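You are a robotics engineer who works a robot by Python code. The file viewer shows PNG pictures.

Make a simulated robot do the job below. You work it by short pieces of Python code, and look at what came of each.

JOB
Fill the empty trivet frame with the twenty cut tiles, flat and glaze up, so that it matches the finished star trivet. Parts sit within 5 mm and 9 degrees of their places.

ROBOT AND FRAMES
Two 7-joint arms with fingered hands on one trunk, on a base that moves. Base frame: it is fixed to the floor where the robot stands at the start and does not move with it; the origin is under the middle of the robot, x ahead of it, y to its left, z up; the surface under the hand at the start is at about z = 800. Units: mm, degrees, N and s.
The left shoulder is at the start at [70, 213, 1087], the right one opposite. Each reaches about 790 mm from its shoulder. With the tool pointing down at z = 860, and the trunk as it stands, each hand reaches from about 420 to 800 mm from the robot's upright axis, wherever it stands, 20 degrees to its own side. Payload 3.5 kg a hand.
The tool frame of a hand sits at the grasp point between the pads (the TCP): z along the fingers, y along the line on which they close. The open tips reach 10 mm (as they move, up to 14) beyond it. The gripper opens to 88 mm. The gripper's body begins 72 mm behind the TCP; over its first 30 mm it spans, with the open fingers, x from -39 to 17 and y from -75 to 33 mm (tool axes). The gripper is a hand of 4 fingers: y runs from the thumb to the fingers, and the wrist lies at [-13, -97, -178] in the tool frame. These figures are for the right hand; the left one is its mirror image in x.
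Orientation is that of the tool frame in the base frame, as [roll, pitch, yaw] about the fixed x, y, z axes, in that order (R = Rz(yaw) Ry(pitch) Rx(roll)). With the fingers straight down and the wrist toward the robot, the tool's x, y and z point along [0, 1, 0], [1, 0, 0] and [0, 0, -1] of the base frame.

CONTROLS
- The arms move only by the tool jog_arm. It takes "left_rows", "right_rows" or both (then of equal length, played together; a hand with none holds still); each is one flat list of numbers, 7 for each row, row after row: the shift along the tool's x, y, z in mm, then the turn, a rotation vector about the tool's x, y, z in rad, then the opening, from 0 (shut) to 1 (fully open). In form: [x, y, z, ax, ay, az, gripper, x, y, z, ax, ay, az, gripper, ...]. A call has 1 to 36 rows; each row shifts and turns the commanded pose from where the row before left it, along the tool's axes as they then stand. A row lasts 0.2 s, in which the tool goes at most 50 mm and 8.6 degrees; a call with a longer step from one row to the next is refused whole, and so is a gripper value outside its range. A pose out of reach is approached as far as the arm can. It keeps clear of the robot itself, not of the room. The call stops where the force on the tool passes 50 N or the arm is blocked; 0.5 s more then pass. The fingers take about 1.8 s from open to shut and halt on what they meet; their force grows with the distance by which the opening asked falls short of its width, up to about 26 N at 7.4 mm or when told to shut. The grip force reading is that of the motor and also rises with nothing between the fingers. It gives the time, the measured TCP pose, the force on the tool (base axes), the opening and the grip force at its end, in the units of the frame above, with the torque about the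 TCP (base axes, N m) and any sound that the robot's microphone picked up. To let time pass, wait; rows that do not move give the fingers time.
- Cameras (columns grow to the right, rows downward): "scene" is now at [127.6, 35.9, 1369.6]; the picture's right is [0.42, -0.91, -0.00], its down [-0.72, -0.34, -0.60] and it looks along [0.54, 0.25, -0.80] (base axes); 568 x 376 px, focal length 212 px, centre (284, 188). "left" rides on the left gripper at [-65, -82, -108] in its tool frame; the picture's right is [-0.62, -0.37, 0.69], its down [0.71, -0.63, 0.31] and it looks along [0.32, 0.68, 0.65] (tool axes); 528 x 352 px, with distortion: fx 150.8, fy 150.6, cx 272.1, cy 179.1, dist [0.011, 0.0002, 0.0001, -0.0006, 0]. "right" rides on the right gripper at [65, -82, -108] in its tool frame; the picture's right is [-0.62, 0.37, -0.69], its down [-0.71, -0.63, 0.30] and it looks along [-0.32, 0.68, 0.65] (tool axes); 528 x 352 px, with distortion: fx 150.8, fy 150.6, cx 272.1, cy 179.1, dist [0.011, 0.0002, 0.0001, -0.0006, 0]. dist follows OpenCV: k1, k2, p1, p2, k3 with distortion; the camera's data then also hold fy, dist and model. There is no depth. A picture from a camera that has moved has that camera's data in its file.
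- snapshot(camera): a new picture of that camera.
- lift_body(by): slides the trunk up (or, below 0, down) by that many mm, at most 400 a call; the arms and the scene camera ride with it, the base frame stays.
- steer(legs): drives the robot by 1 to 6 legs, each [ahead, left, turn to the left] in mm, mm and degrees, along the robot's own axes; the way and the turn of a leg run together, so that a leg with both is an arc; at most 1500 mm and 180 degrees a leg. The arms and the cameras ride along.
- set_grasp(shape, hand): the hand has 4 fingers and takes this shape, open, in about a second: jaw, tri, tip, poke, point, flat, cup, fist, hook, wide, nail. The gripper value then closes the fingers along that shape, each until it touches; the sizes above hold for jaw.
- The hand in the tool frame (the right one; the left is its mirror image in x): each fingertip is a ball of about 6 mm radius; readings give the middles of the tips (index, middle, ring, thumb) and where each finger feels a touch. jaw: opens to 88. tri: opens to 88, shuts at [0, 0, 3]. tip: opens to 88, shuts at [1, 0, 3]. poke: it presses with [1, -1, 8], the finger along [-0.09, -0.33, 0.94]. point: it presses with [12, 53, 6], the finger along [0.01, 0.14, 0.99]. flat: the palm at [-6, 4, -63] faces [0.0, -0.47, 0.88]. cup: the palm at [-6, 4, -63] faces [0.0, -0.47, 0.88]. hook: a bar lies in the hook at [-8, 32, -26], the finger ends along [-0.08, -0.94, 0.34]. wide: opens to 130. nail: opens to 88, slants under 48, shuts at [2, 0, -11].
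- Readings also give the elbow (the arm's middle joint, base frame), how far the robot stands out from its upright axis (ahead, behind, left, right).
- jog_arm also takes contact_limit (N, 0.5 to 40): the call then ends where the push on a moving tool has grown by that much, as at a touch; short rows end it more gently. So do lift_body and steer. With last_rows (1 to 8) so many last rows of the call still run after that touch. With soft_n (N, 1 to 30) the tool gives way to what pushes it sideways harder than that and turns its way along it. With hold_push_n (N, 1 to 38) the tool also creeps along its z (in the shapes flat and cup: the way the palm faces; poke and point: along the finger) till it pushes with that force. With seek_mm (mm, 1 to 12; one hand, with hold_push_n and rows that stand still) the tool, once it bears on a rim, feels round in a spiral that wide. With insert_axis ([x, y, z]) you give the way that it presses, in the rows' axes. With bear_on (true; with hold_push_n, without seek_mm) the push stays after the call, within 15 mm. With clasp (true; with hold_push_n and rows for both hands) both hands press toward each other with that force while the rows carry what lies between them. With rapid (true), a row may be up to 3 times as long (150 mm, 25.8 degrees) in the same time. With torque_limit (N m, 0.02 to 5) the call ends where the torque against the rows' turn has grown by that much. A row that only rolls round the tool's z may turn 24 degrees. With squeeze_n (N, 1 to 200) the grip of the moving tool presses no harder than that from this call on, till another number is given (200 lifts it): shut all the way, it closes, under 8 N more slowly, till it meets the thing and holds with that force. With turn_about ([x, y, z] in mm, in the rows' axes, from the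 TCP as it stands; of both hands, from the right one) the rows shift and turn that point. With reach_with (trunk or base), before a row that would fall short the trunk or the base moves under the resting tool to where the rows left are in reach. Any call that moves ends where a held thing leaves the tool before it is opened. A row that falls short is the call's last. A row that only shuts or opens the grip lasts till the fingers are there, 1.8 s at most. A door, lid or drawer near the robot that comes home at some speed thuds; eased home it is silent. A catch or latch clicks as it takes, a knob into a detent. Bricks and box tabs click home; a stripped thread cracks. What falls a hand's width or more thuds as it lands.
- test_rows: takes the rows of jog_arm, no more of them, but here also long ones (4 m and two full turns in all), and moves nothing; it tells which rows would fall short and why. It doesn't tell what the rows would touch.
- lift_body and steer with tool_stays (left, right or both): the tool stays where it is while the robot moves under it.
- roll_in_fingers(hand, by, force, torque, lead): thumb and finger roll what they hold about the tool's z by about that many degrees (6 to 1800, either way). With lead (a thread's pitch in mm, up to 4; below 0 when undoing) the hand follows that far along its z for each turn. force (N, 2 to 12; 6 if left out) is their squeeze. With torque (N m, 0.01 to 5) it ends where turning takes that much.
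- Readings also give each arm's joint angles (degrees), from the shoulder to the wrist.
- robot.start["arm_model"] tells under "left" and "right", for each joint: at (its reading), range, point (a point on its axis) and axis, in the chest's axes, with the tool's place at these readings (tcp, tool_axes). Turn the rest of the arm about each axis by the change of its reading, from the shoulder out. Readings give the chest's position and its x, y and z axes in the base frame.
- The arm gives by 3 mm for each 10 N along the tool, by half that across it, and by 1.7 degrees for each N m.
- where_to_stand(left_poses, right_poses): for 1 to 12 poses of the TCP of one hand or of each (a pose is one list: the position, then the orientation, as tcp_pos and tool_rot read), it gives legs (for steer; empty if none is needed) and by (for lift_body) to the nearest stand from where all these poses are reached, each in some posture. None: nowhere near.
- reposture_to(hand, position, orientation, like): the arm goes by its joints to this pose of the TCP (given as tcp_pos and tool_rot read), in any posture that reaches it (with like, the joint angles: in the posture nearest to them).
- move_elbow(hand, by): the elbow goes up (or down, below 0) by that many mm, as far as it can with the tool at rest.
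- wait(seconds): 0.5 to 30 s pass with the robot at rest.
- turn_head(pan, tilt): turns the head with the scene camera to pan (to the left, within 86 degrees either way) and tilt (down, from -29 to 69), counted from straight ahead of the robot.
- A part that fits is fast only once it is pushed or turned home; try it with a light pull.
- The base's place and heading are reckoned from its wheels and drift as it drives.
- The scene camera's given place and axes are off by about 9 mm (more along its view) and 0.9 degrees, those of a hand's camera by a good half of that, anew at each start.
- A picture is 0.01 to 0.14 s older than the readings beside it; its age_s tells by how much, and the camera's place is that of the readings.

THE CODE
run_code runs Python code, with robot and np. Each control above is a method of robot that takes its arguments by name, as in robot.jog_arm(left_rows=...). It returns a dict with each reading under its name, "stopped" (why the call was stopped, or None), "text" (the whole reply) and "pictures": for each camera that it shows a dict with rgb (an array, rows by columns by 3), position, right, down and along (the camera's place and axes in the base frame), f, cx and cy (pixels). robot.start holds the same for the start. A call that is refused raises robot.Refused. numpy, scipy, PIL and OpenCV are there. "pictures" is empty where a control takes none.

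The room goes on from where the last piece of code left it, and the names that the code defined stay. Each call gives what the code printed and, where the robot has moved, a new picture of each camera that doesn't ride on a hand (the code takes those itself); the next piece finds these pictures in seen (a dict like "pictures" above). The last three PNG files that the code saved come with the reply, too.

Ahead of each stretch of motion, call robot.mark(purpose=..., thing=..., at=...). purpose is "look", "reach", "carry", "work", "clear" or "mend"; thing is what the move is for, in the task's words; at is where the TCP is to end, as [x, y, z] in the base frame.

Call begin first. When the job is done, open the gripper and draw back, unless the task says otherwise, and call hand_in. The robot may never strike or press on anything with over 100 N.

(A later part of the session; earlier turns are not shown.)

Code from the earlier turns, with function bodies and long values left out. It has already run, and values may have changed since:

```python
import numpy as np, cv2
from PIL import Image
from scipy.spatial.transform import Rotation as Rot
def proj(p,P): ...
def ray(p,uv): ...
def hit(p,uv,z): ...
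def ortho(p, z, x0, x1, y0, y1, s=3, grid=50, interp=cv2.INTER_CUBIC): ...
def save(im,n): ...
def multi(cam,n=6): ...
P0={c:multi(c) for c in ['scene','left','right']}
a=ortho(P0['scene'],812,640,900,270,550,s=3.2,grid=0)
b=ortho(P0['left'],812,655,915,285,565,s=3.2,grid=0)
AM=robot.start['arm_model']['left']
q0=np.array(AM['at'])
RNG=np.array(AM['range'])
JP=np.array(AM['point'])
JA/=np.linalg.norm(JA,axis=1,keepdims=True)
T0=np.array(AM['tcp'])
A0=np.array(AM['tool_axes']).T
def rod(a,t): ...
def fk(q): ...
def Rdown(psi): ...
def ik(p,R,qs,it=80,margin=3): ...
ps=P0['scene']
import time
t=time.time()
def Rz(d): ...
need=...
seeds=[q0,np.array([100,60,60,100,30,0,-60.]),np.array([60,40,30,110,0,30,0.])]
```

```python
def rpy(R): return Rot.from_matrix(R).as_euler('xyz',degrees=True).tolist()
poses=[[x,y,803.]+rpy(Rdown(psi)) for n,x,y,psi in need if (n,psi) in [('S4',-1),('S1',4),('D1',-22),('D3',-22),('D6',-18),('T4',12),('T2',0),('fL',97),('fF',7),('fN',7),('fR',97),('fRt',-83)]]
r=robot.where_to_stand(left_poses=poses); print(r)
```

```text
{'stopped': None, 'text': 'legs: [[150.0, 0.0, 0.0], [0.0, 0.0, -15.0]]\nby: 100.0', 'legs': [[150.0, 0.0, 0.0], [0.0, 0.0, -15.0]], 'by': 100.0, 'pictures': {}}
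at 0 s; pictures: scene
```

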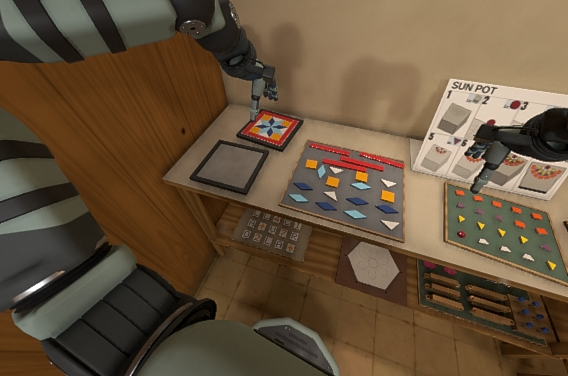

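```python
need2=need+[('D1',507,168,0),('T1',675,96,0),('D8',647,140,76),('D8',647,140,120),('D8',647,140,-60),('Q3',685,5,94),('Q3',685,5,-86),('fNL',485,495,7),('fNL',485,495,97),('fNR',497,385,7)]
for st in [(150,0,-15,100),(125,-30,-12,60),(110,-50,-12,40),(120,-50,-15,80),(100,-60,-10,0)]:
    out=[]
    for n,x,y,psi in need2:
        p=Rz(-st[2])@np.array([x-st[0],y-st[1],800-1087-st[3]])
        es=[]
        for s in seeds:
            q,e,pts=ik(p,Rdown(psi-st[2]),s,it=40,margin=6); es.append(e)
            if e<2: break
        if min(es)>2: out.append(f'{n}@{psi}({min(es):.0f})')
    print(st,out)
```

```text
(150, 0, -15, 100) ['D1@-22(7)', 'D1@22(7)', 'D6@26(4)', 'T4@12(24)', 'D1@0(21)', 'Q3@94(68)']
(125, -30, -12, 60) ['D1@-22(13)', 'D1@22(29)', 'D3@-22(6)', 'D1@0(35)', 'Q3@94(71)']
(110, -50, -12, 40) ['D1@-22(4)', 'D1@22(33)', 'D3@-22(11)', 'D1@0(34)', 'Q3@94(50)']
(120, -50, -15, 80) ['D1@22(9)', 'D1@0(12)']
(100, -60, -10, 0) ['D1@-22(11)', 'D1@22(47)', 'D3@-22(22)', 'D3@22(8)', 'D1@0(43)', 'Q3@94(67)']
at 0 s; pictures: none, as the robot has not moved
```

```python
robot.mark(purpose='reach',thing='cut tiles',at=[681,77,1099])
r=robot.steer(legs=[[125.5,-34,-15]]); print(r['stopped'])
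r=robot.lift_body(by=80,tool_stays='left'); print(r['stopped'])
r=robot.set_grasp(shape='nail',hand='left'); print(r['text'])
ST=r
P1={c:multi(c,4) for c in ['scene','left','right']}
def big(p,n,k=3,box=None):
    im=Image.fromarray(p['rgb'])
    if box: im=im.crop(box)
    im.resize((int(im.width*k),int(im.height*k)),Image.BICUBIC).save(n)
for c in P1: big(P1[c],c+'.png')
```

```text
None
None
clock: 4.8
left_tcp_pos: [681.4, 76.1, 1098.6]
left_tool_rot: [-179.9, 0.1, 74.6]
left_ft_force: [0.3, -0.1, -0.1]
left_wrist_torque: [-0.02, -0.01, 0.0]
left_finger_gap: 86.0
left_gripper_force: 0.0
left_shape: nail
left_fingertips: [[0.1, 48.2, 2.0], [7.0, -3.4, -35.6], [21.4, -7.2, -42.8], [0.0, -49.7, 1.2]]
left_joint angles: [158.9, 41.4, 30.2, 113.0, 47.4, -8.5, -27.8]
left_elbow: [392.8, 285.2, 1370.9]
right_tcp_pos: [576.5, -348.7, 1159.6]
right_tool_rot: [-179.9, 0.1, 74.6]
right_ft_force: [0.9, 1.0, -0.3]
right_wrist_torque: [0.0, -0.03, 0.0]
right_finger_gap: 87.5
right_gripper_force: 0.1
right_shape: jaw
right_fingertips: [[4.4, 49.6, 2.4], [-9.0, 49.1, 2.6], [-22.9, 50.2, -0.4], [-0.4, -50.6, 0.7]]
right_joint angles: [170.1, -11.0, -5.1, 107.8, -12.4, -24.8, 9.8]
right_elbow: [219.5, -242.6, 1447.4]
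trunk travel left (down, up): [-730.0, 110.0]
robot x, y, heading: [116.0, -48.4, -15.3]
stands out: [585.0, 265.0, 476.0, 274.0]
chest position: [121.0, -48.9, 1164.6]
chest axes: [[0.9639, -0.2663, -0.0026], [0.2662, 0.9639, -0.0009], [0.0027, 0.0002, 1.0]]
head pan, tilt: [25.1, 53.0]
at 5 s; pictures: scene, scene.png, left.png, right.png
```

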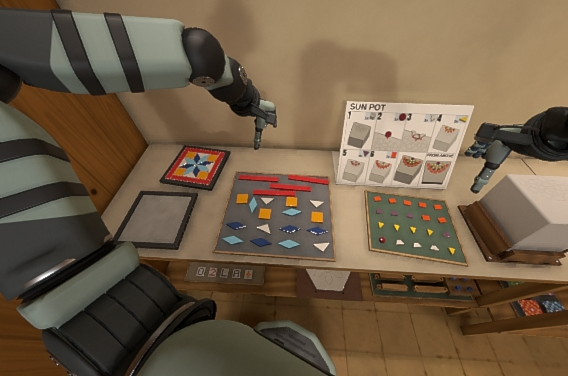

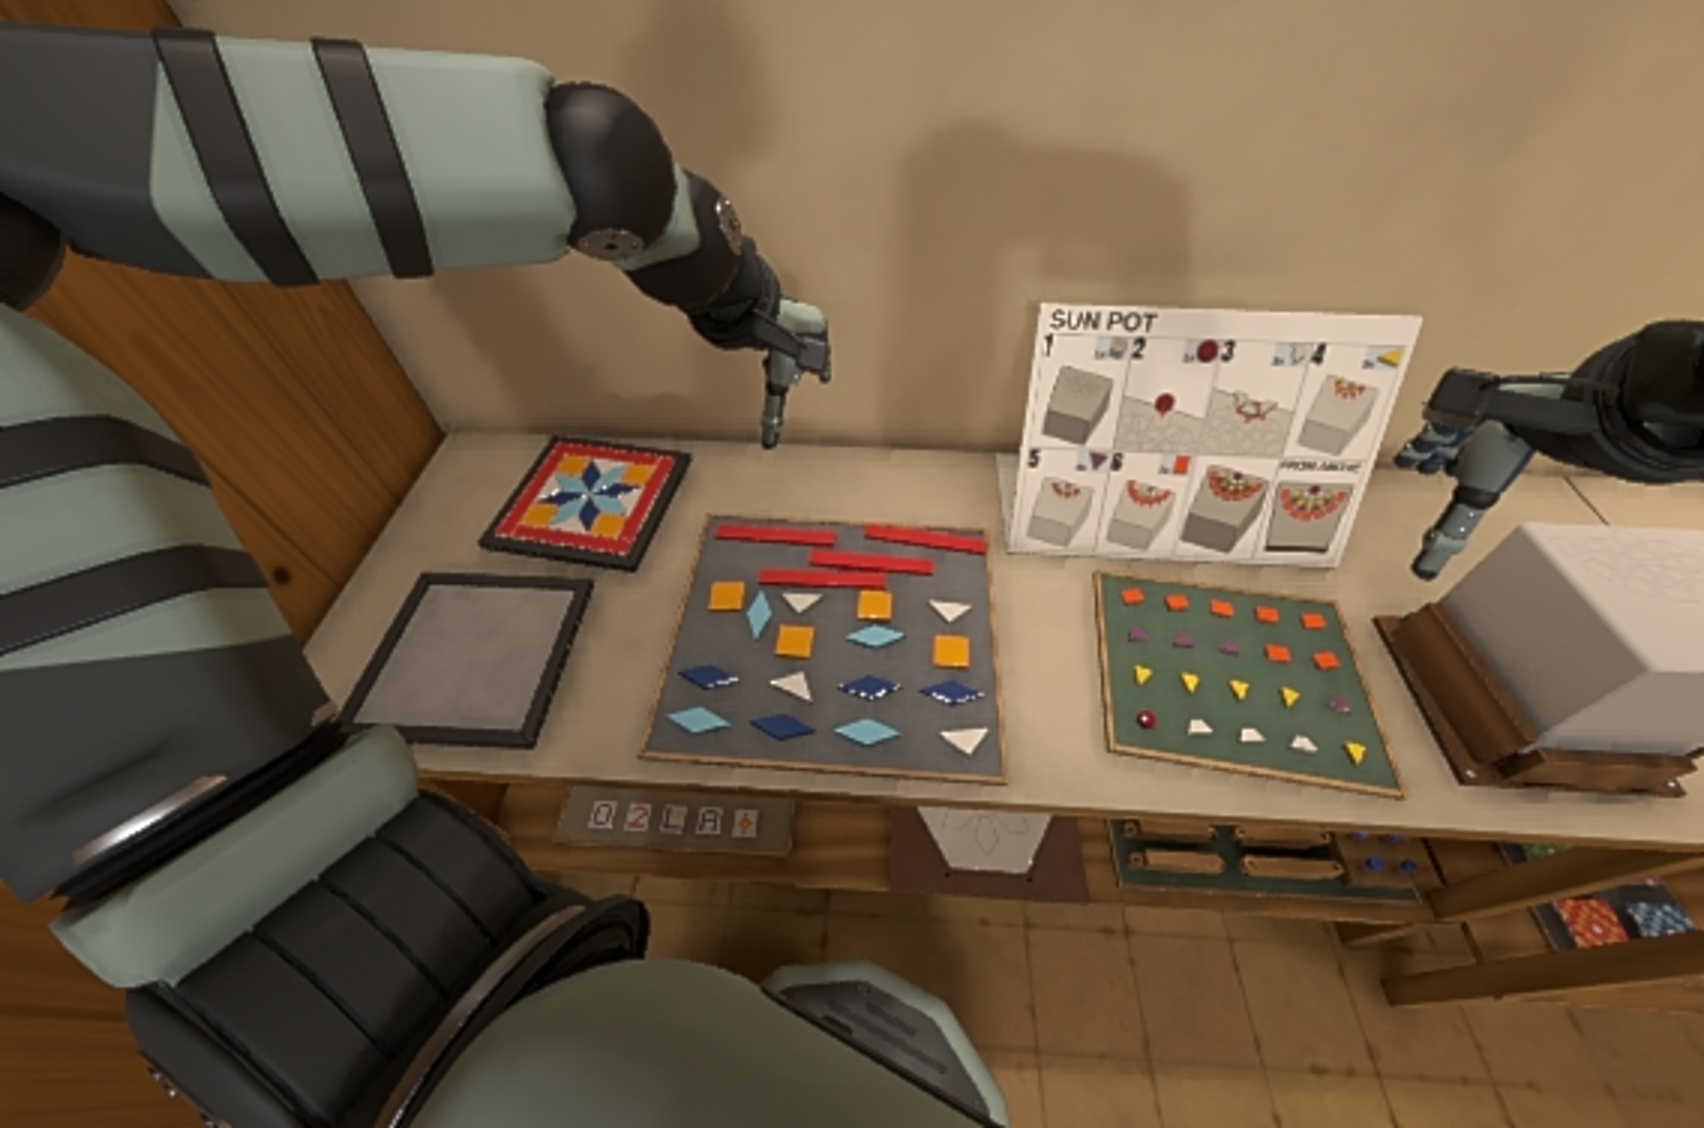

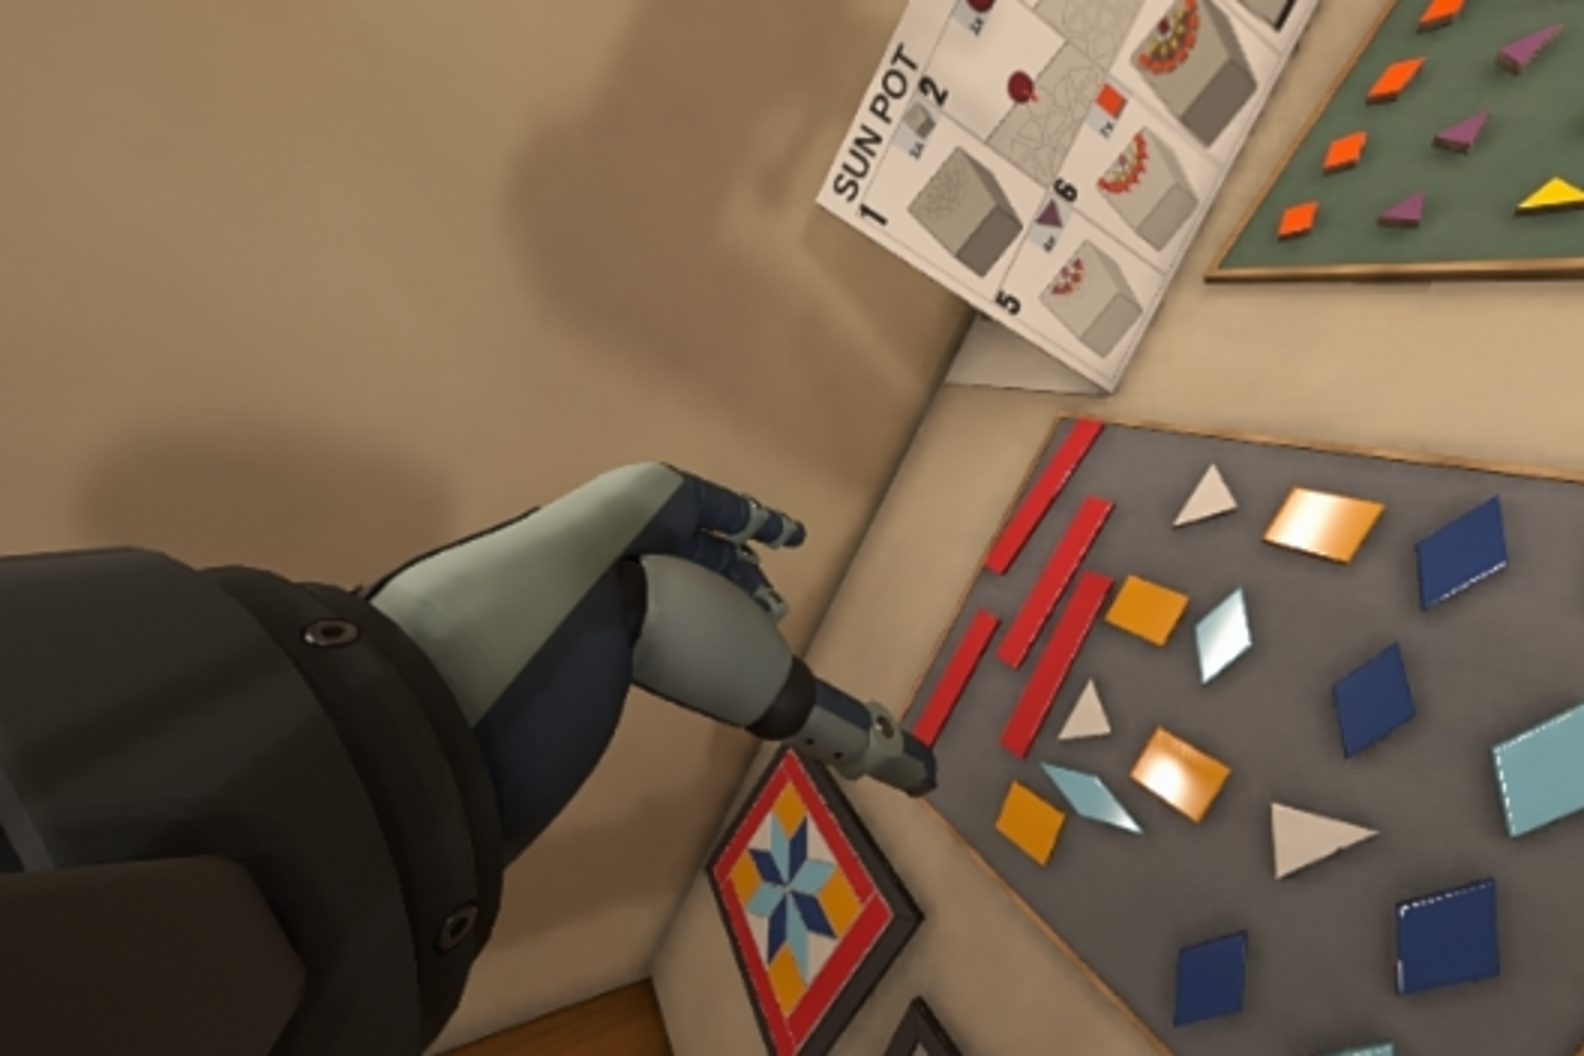

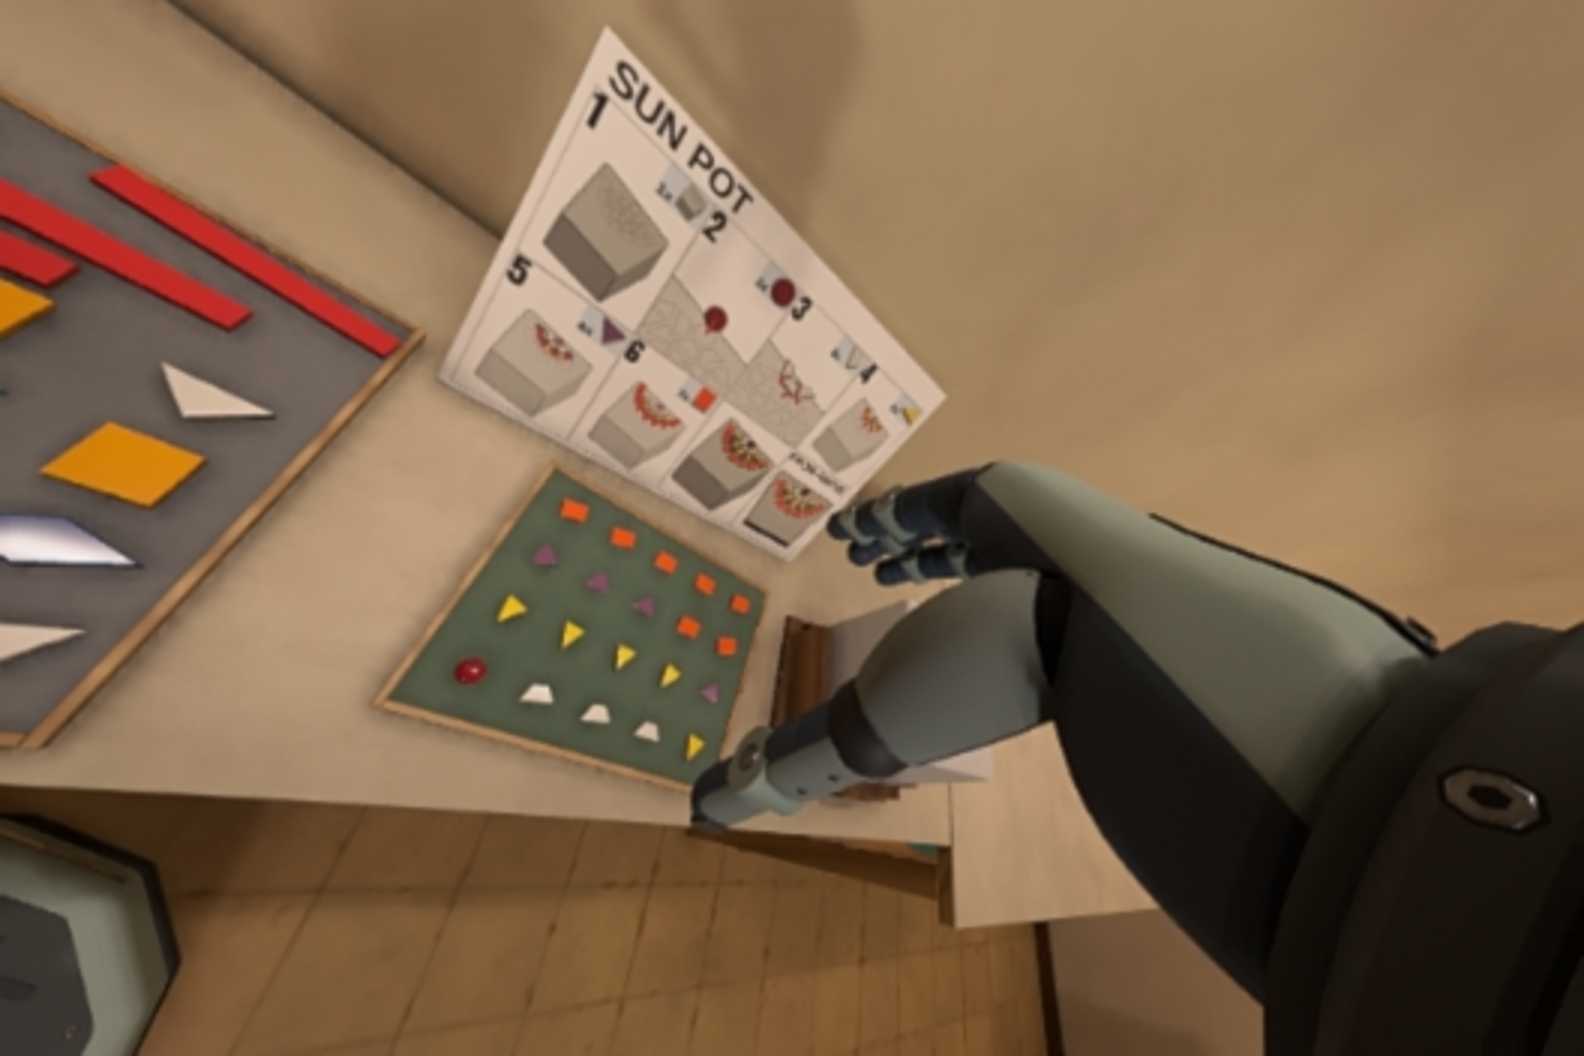

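```python
def Rof(r): return Rot.from_euler('xyz',r['left_tool_rot'],degrees=True).as_matrix()
def pof(r): return np.array(r['left_tcp_pos'],float)
def psiof(R): return np.degrees(np.arctan2(R[1,1],R[0,1]))
GRIP=[1.0]
VIEWS=[]
def status(r):
    print('t',r['clock'],'stop',r['stopped'],'pos',r['left_tcp_pos'],'rot',r['left_tool_rot'],'F',r['left_ft_force'],'gap',r['left_finger_gap'],'gf',r['left_gripper_force'],'tips',r['left_fingertips'][0],r['left_fingertips'][3])
def mkrows(p0,R0,pts,R1,g0,g1,vmax=42,wmax=7.8,rad=25,rot_span=(0,1),g_span=(0,1),nmin=1,psi_to=None):
    # rounded polyline with eased speed; rotation spread over rot_span of the way
    W=[np.array(p0,float)]+[np.array(p,float) for p in pts]
    C=[W[0]]
    for i in range(1,len(W)-1):
        a,b,c=W[i-1],W[i],W[i+1]; la,lb=np.linalg.norm(b-a),np.linalg.norm(c-b)
        ra=min(rad,la*(0.5 if i>1 else .6)); rb=min(rad*1.5,lb*(0.5 if i<len(W)-2 else .6))
        s=b-(b-a)/max(la,1e-9)*ra; e=b+(c-b)/max(lb,1e-9)*rb
        for t in np.linspace(0,1,12): C.append((1-t)**2*s+2*t*(1-t)*b+t*t*e)
    C.append(W[-1]); C=np.array(C)
    L=np.r_[0,np.cumsum(np.linalg.norm(np.diff(C,axis=0),axis=1))]+np.arange(len(C))*1e-9
    dpsi=(psiof(R1)-psiof(R0)+180)%360-180
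    if psi_to is not None:
        cur=psiof(R0); cur=cur+360*(cur<-150); dpsi=psi_to-cur
    rest=Rot.from_matrix((Rz(dpsi)@R0).T@R1).as_rotvec()
    for n in range(nmin,80):
        t=np.arange(n+1)/n
        k=min(.3,2.5/n); tt=np.linspace(0,1,401); v=np.minimum(1,np.minimum(tt,1-tt)/k+.15); S=np.r_[0,np.cumsum((v[1:]+v[:-1])/2)]; S/=S[-1]
        s=np.interp(t,tt,S)
        P=np.stack([np.interp(s*L[-1],L,C[:,j]) for j in range(3)],1)
        f=np.clip((s-rot_span[0])/(rot_span[1]-rot_span[0]),0,1)
        Rs=[Rz(dpsi*x)@R0@Rot.from_rotvec(rest*x).as_matrix() for x in f]
        G=g0+(g1-g0)*np.clip((s-g_span[0])/(g_span[1]-g_span[0]),0,1)
        rows=[np.r_[Rs[i].T@(P[i+1]-P[i]),Rot.from_matrix(Rs[i].T@Rs[i+1]).as_rotvec(),G[i+1]] for i in range(n)]
        rows=np.array(rows)
        if np.linalg.norm(rows[:,:3],axis=1).max()<=vmax and np.degrees(np.linalg.norm(rows[:,3:6],axis=1)).max()<=wmax: break
    return rows
def play(rows,**kw):
    global ST
    rows=np.array(rows,float).reshape(-1,7)
    for i in range(0,len(rows),36):
        r=robot.jog_arm(left_rows=[float(x) for x in rows[i:i+36].ravel()],**kw); ST=r
        if r['stopped']: break
    GRIP[0]=float(rows[-1,6]); status(r)
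    return r
def go(pts,psi,g=None,R1=None,test=False,kw={},**k):
    if np.ndim(pts)==1: pts=[pts]
    if g is None: g=GRIP[0]
    rows=mkrows(pof(ST),Rof(ST),pts,Rdown(psi) if R1 is None else R1,GRIP[0],g,**k)
    if test:
        print(len(rows),robot.test_rows(left_rows=[float(x) for x in rows[:36].ravel()])['text']); return
    return play(rows,**kw)
def look(tag='',n=4):
    p=multi('left',n); p['tcp']=pof(ST); p['R']=Rof(ST); p['tips']=np.array(ST['left_fingertips']); p['gap']=ST['left_finger_gap']; p['tag']=tag; p['q']=np.array(ST['left_joint angles'])
    VIEWS.append(p); return p
v=look('start')
go([[772,150,870]],4,g=32/88,test=True)
robot.mark(purpose='reach',thing='red strip tile',at=[772,150,870])
r=go([[735,120,960]],-4,g=.6); v=look('down1'); big(v,'a.png')
r=go([[772,150,860]],4,g=32/88); v=look('down2'); big(v,'b.png')
print(r['text'])
```

```text
8 every row is in reach
left fingertips at the last pose, as now bent (base frame): [[818.0, 152.0, 869.0], [767.0, 156.0, 907.0], [762.0, 169.0, 913.0], [721.0, 145.0, 870.0]]
t 7.0 stop None pos [732.8, 118.5, 961.0] rot [-180.0, -0.1, 85.8] F [0.2, -0.5, 0.1] gap 51.5 gf 0.0 tips [-0.1, 32.5, -7.9] [-0.1, -31.8, -9.6]
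t 8.3 stop None pos [772.0, 150.9, 861.2] rot [-179.7, -0.1, 94.0] F [0.5, -0.8, 0.7] gap 36.1 gf 1.1 tips [-1.1, 22.5, -10.9] [-1.3, -23.4, -12.0]
clock: 8.3
left_tcp_pos: [772.0, 150.9, 861.2]
left_tool_rot: [-179.7, -0.1, 94.0]
left_ft_force: [0.5, -0.8, 0.7]
left_wrist_torque: [0.0, -0.02, 0.01]
left_finger_gap: 36.1
left_gripper_force: 1.1
left_shape: nail
left_fingertips: [[-1.1, 22.5, -10.9], [7.0, -2.9, -40.5], [20.4, -6.0, -46.7], [-1.3, -23.4, -12.0]]
left_joint angles: [117.8, 40.5, 24.1, 91.4, 28.4, 14.5, -22.8]
left_elbow: [499.0, 256.6, 1253.6]
right_tcp_pos: [576.6, -348.8, 1159.7]
right_tool_rot: [-179.9, 0.1, 74.6]
right_ft_force: [0.2, 1.2, -0.1]
right_wrist_torque: [0.01, -0.02, -0.03]
right_finger_gap: 87.5
right_gripper_force: 0.1
right_shape: jaw
right_fingertips: [[4.4, 49.6, 2.4], [-9.0, 49.1, 2.6], [-22.9, 50.2, -0.4], [-0.4, -50.6, 0.7]]
right_joint angles: [170.2, -11.0, -5.1, 108.0, -12.4, -24.6, 9.7]
right_elbow: [216.6, -242.2, 1447.1]
left joints allow a turn about the tool's z of: [110.0, -80.0]
trunk travel left (down, up): [-730.0, 110.0]
robot x, y, heading: [116.0, -48.4, -15.3]
stands out: [633.0, 265.0, 472.0, 274.0]
chest position: [121.8, -48.8, 1166.2]
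chest axes: [[0.9639, -0.2662, -0.0032], [0.2662, 0.9639, -0.001], [0.0034, 0.0001, 1.0]]
head pan, tilt: [25.1, 53.0]
at 8 s; pictures: scene, a.png, b.png
```

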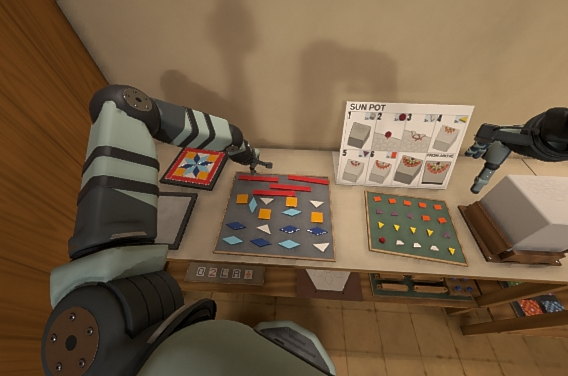

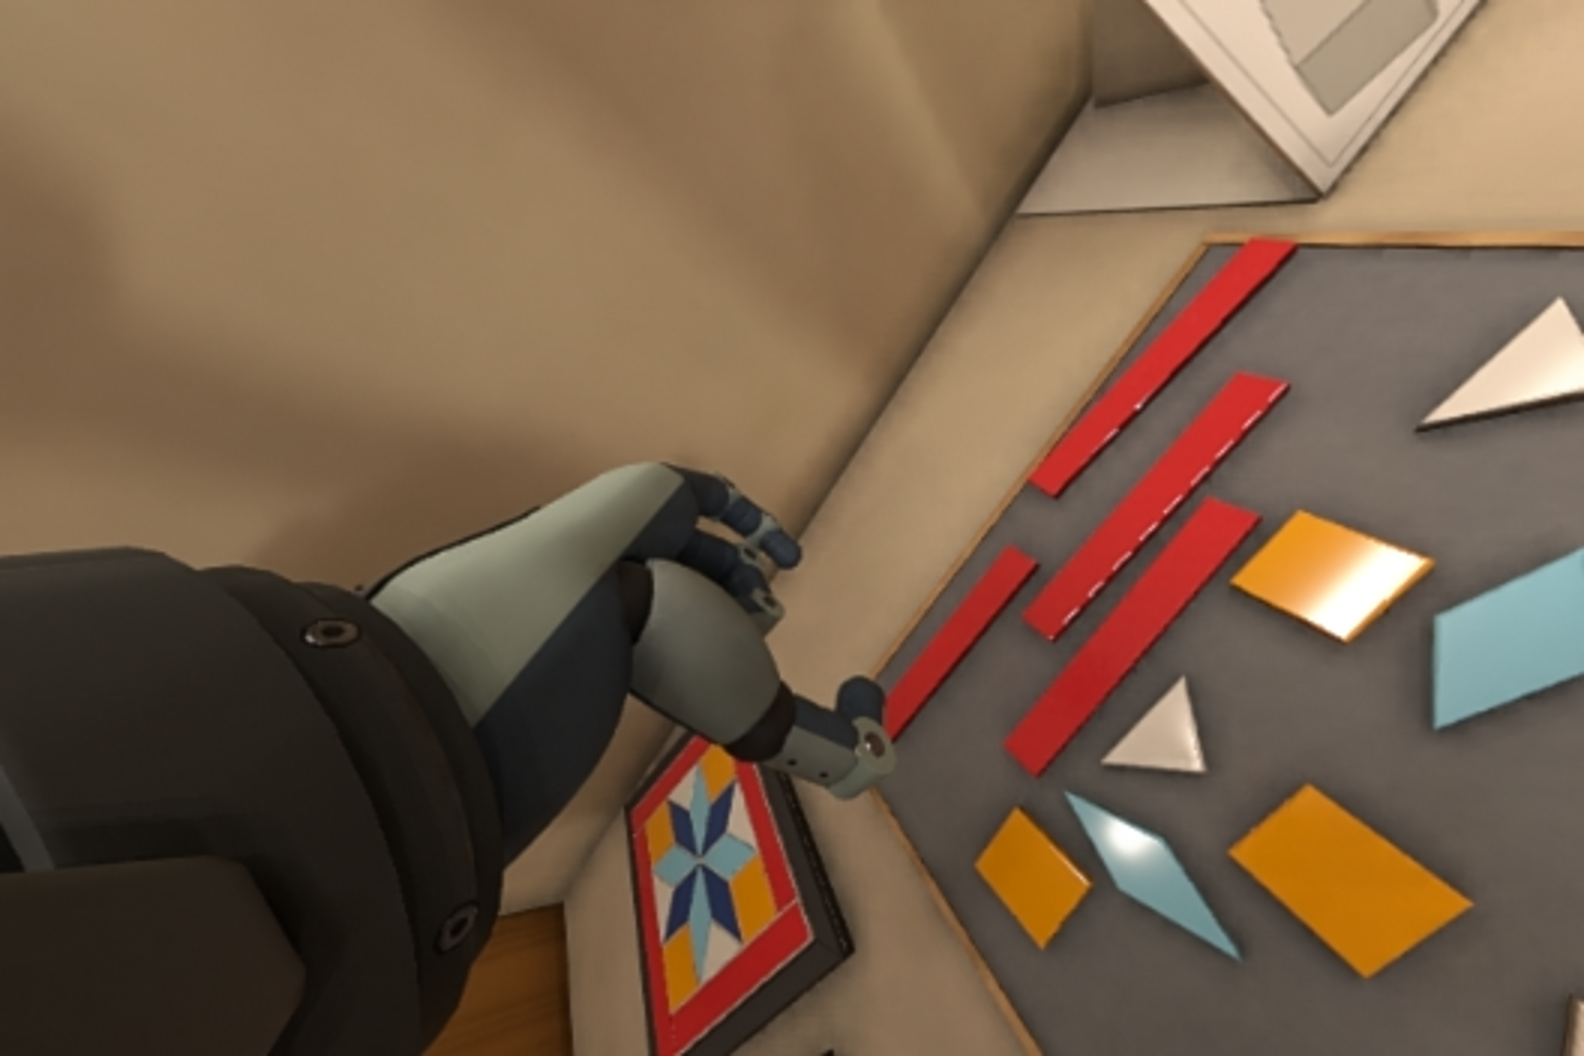

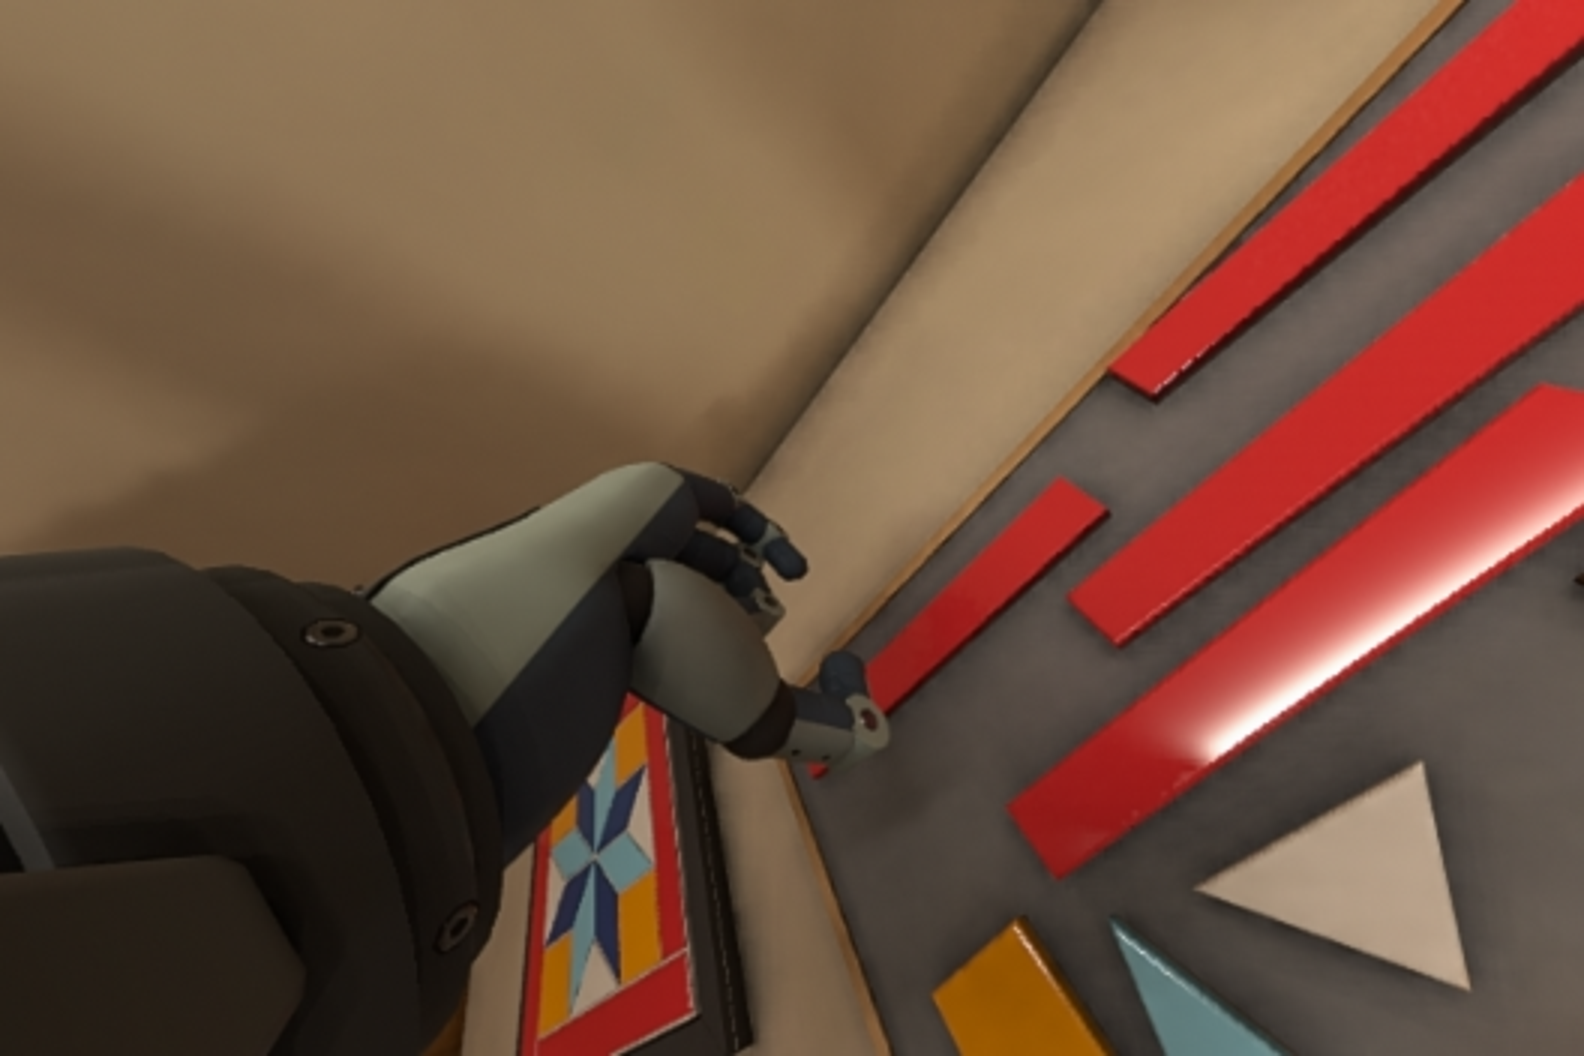

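```python
def camR(p):
    M=np.stack([p['right'],p['down'],p['along']],1); u,s,vt=np.linalg.svd(M); return u@vt
for v in VIEWS:
    print(v['tag'],(v['R'].T@(v['position']-v['tcp'])).round(2),Rot.from_matrix(v['R'].T@camR(v)).as_rotvec(degrees=True).round(2))
v=VIEWS[-1]
big(v,'a.png',10,(230,160,330,265))
ims=[ortho(VIEWS[i],808,670,930,290,550,s=3,grid=0) for i in (0,1)]
save(np.hstack(ims),'b.png')
save(ortho(v,805,640,840,-30,260,s=5),'c.png')
```

```text
start [ -67.05  -81.76 -108.14] [ -45.04  -43.68 -128.34]
down1 [ -65.48  -81.91 -109.11] [ -44.99  -43.66 -128.52]
down2 [ -65.95  -82.58 -107.38] [ -44.95  -43.73 -128.45]
at 8 s; pictures: a.png, b.png, c.png
```

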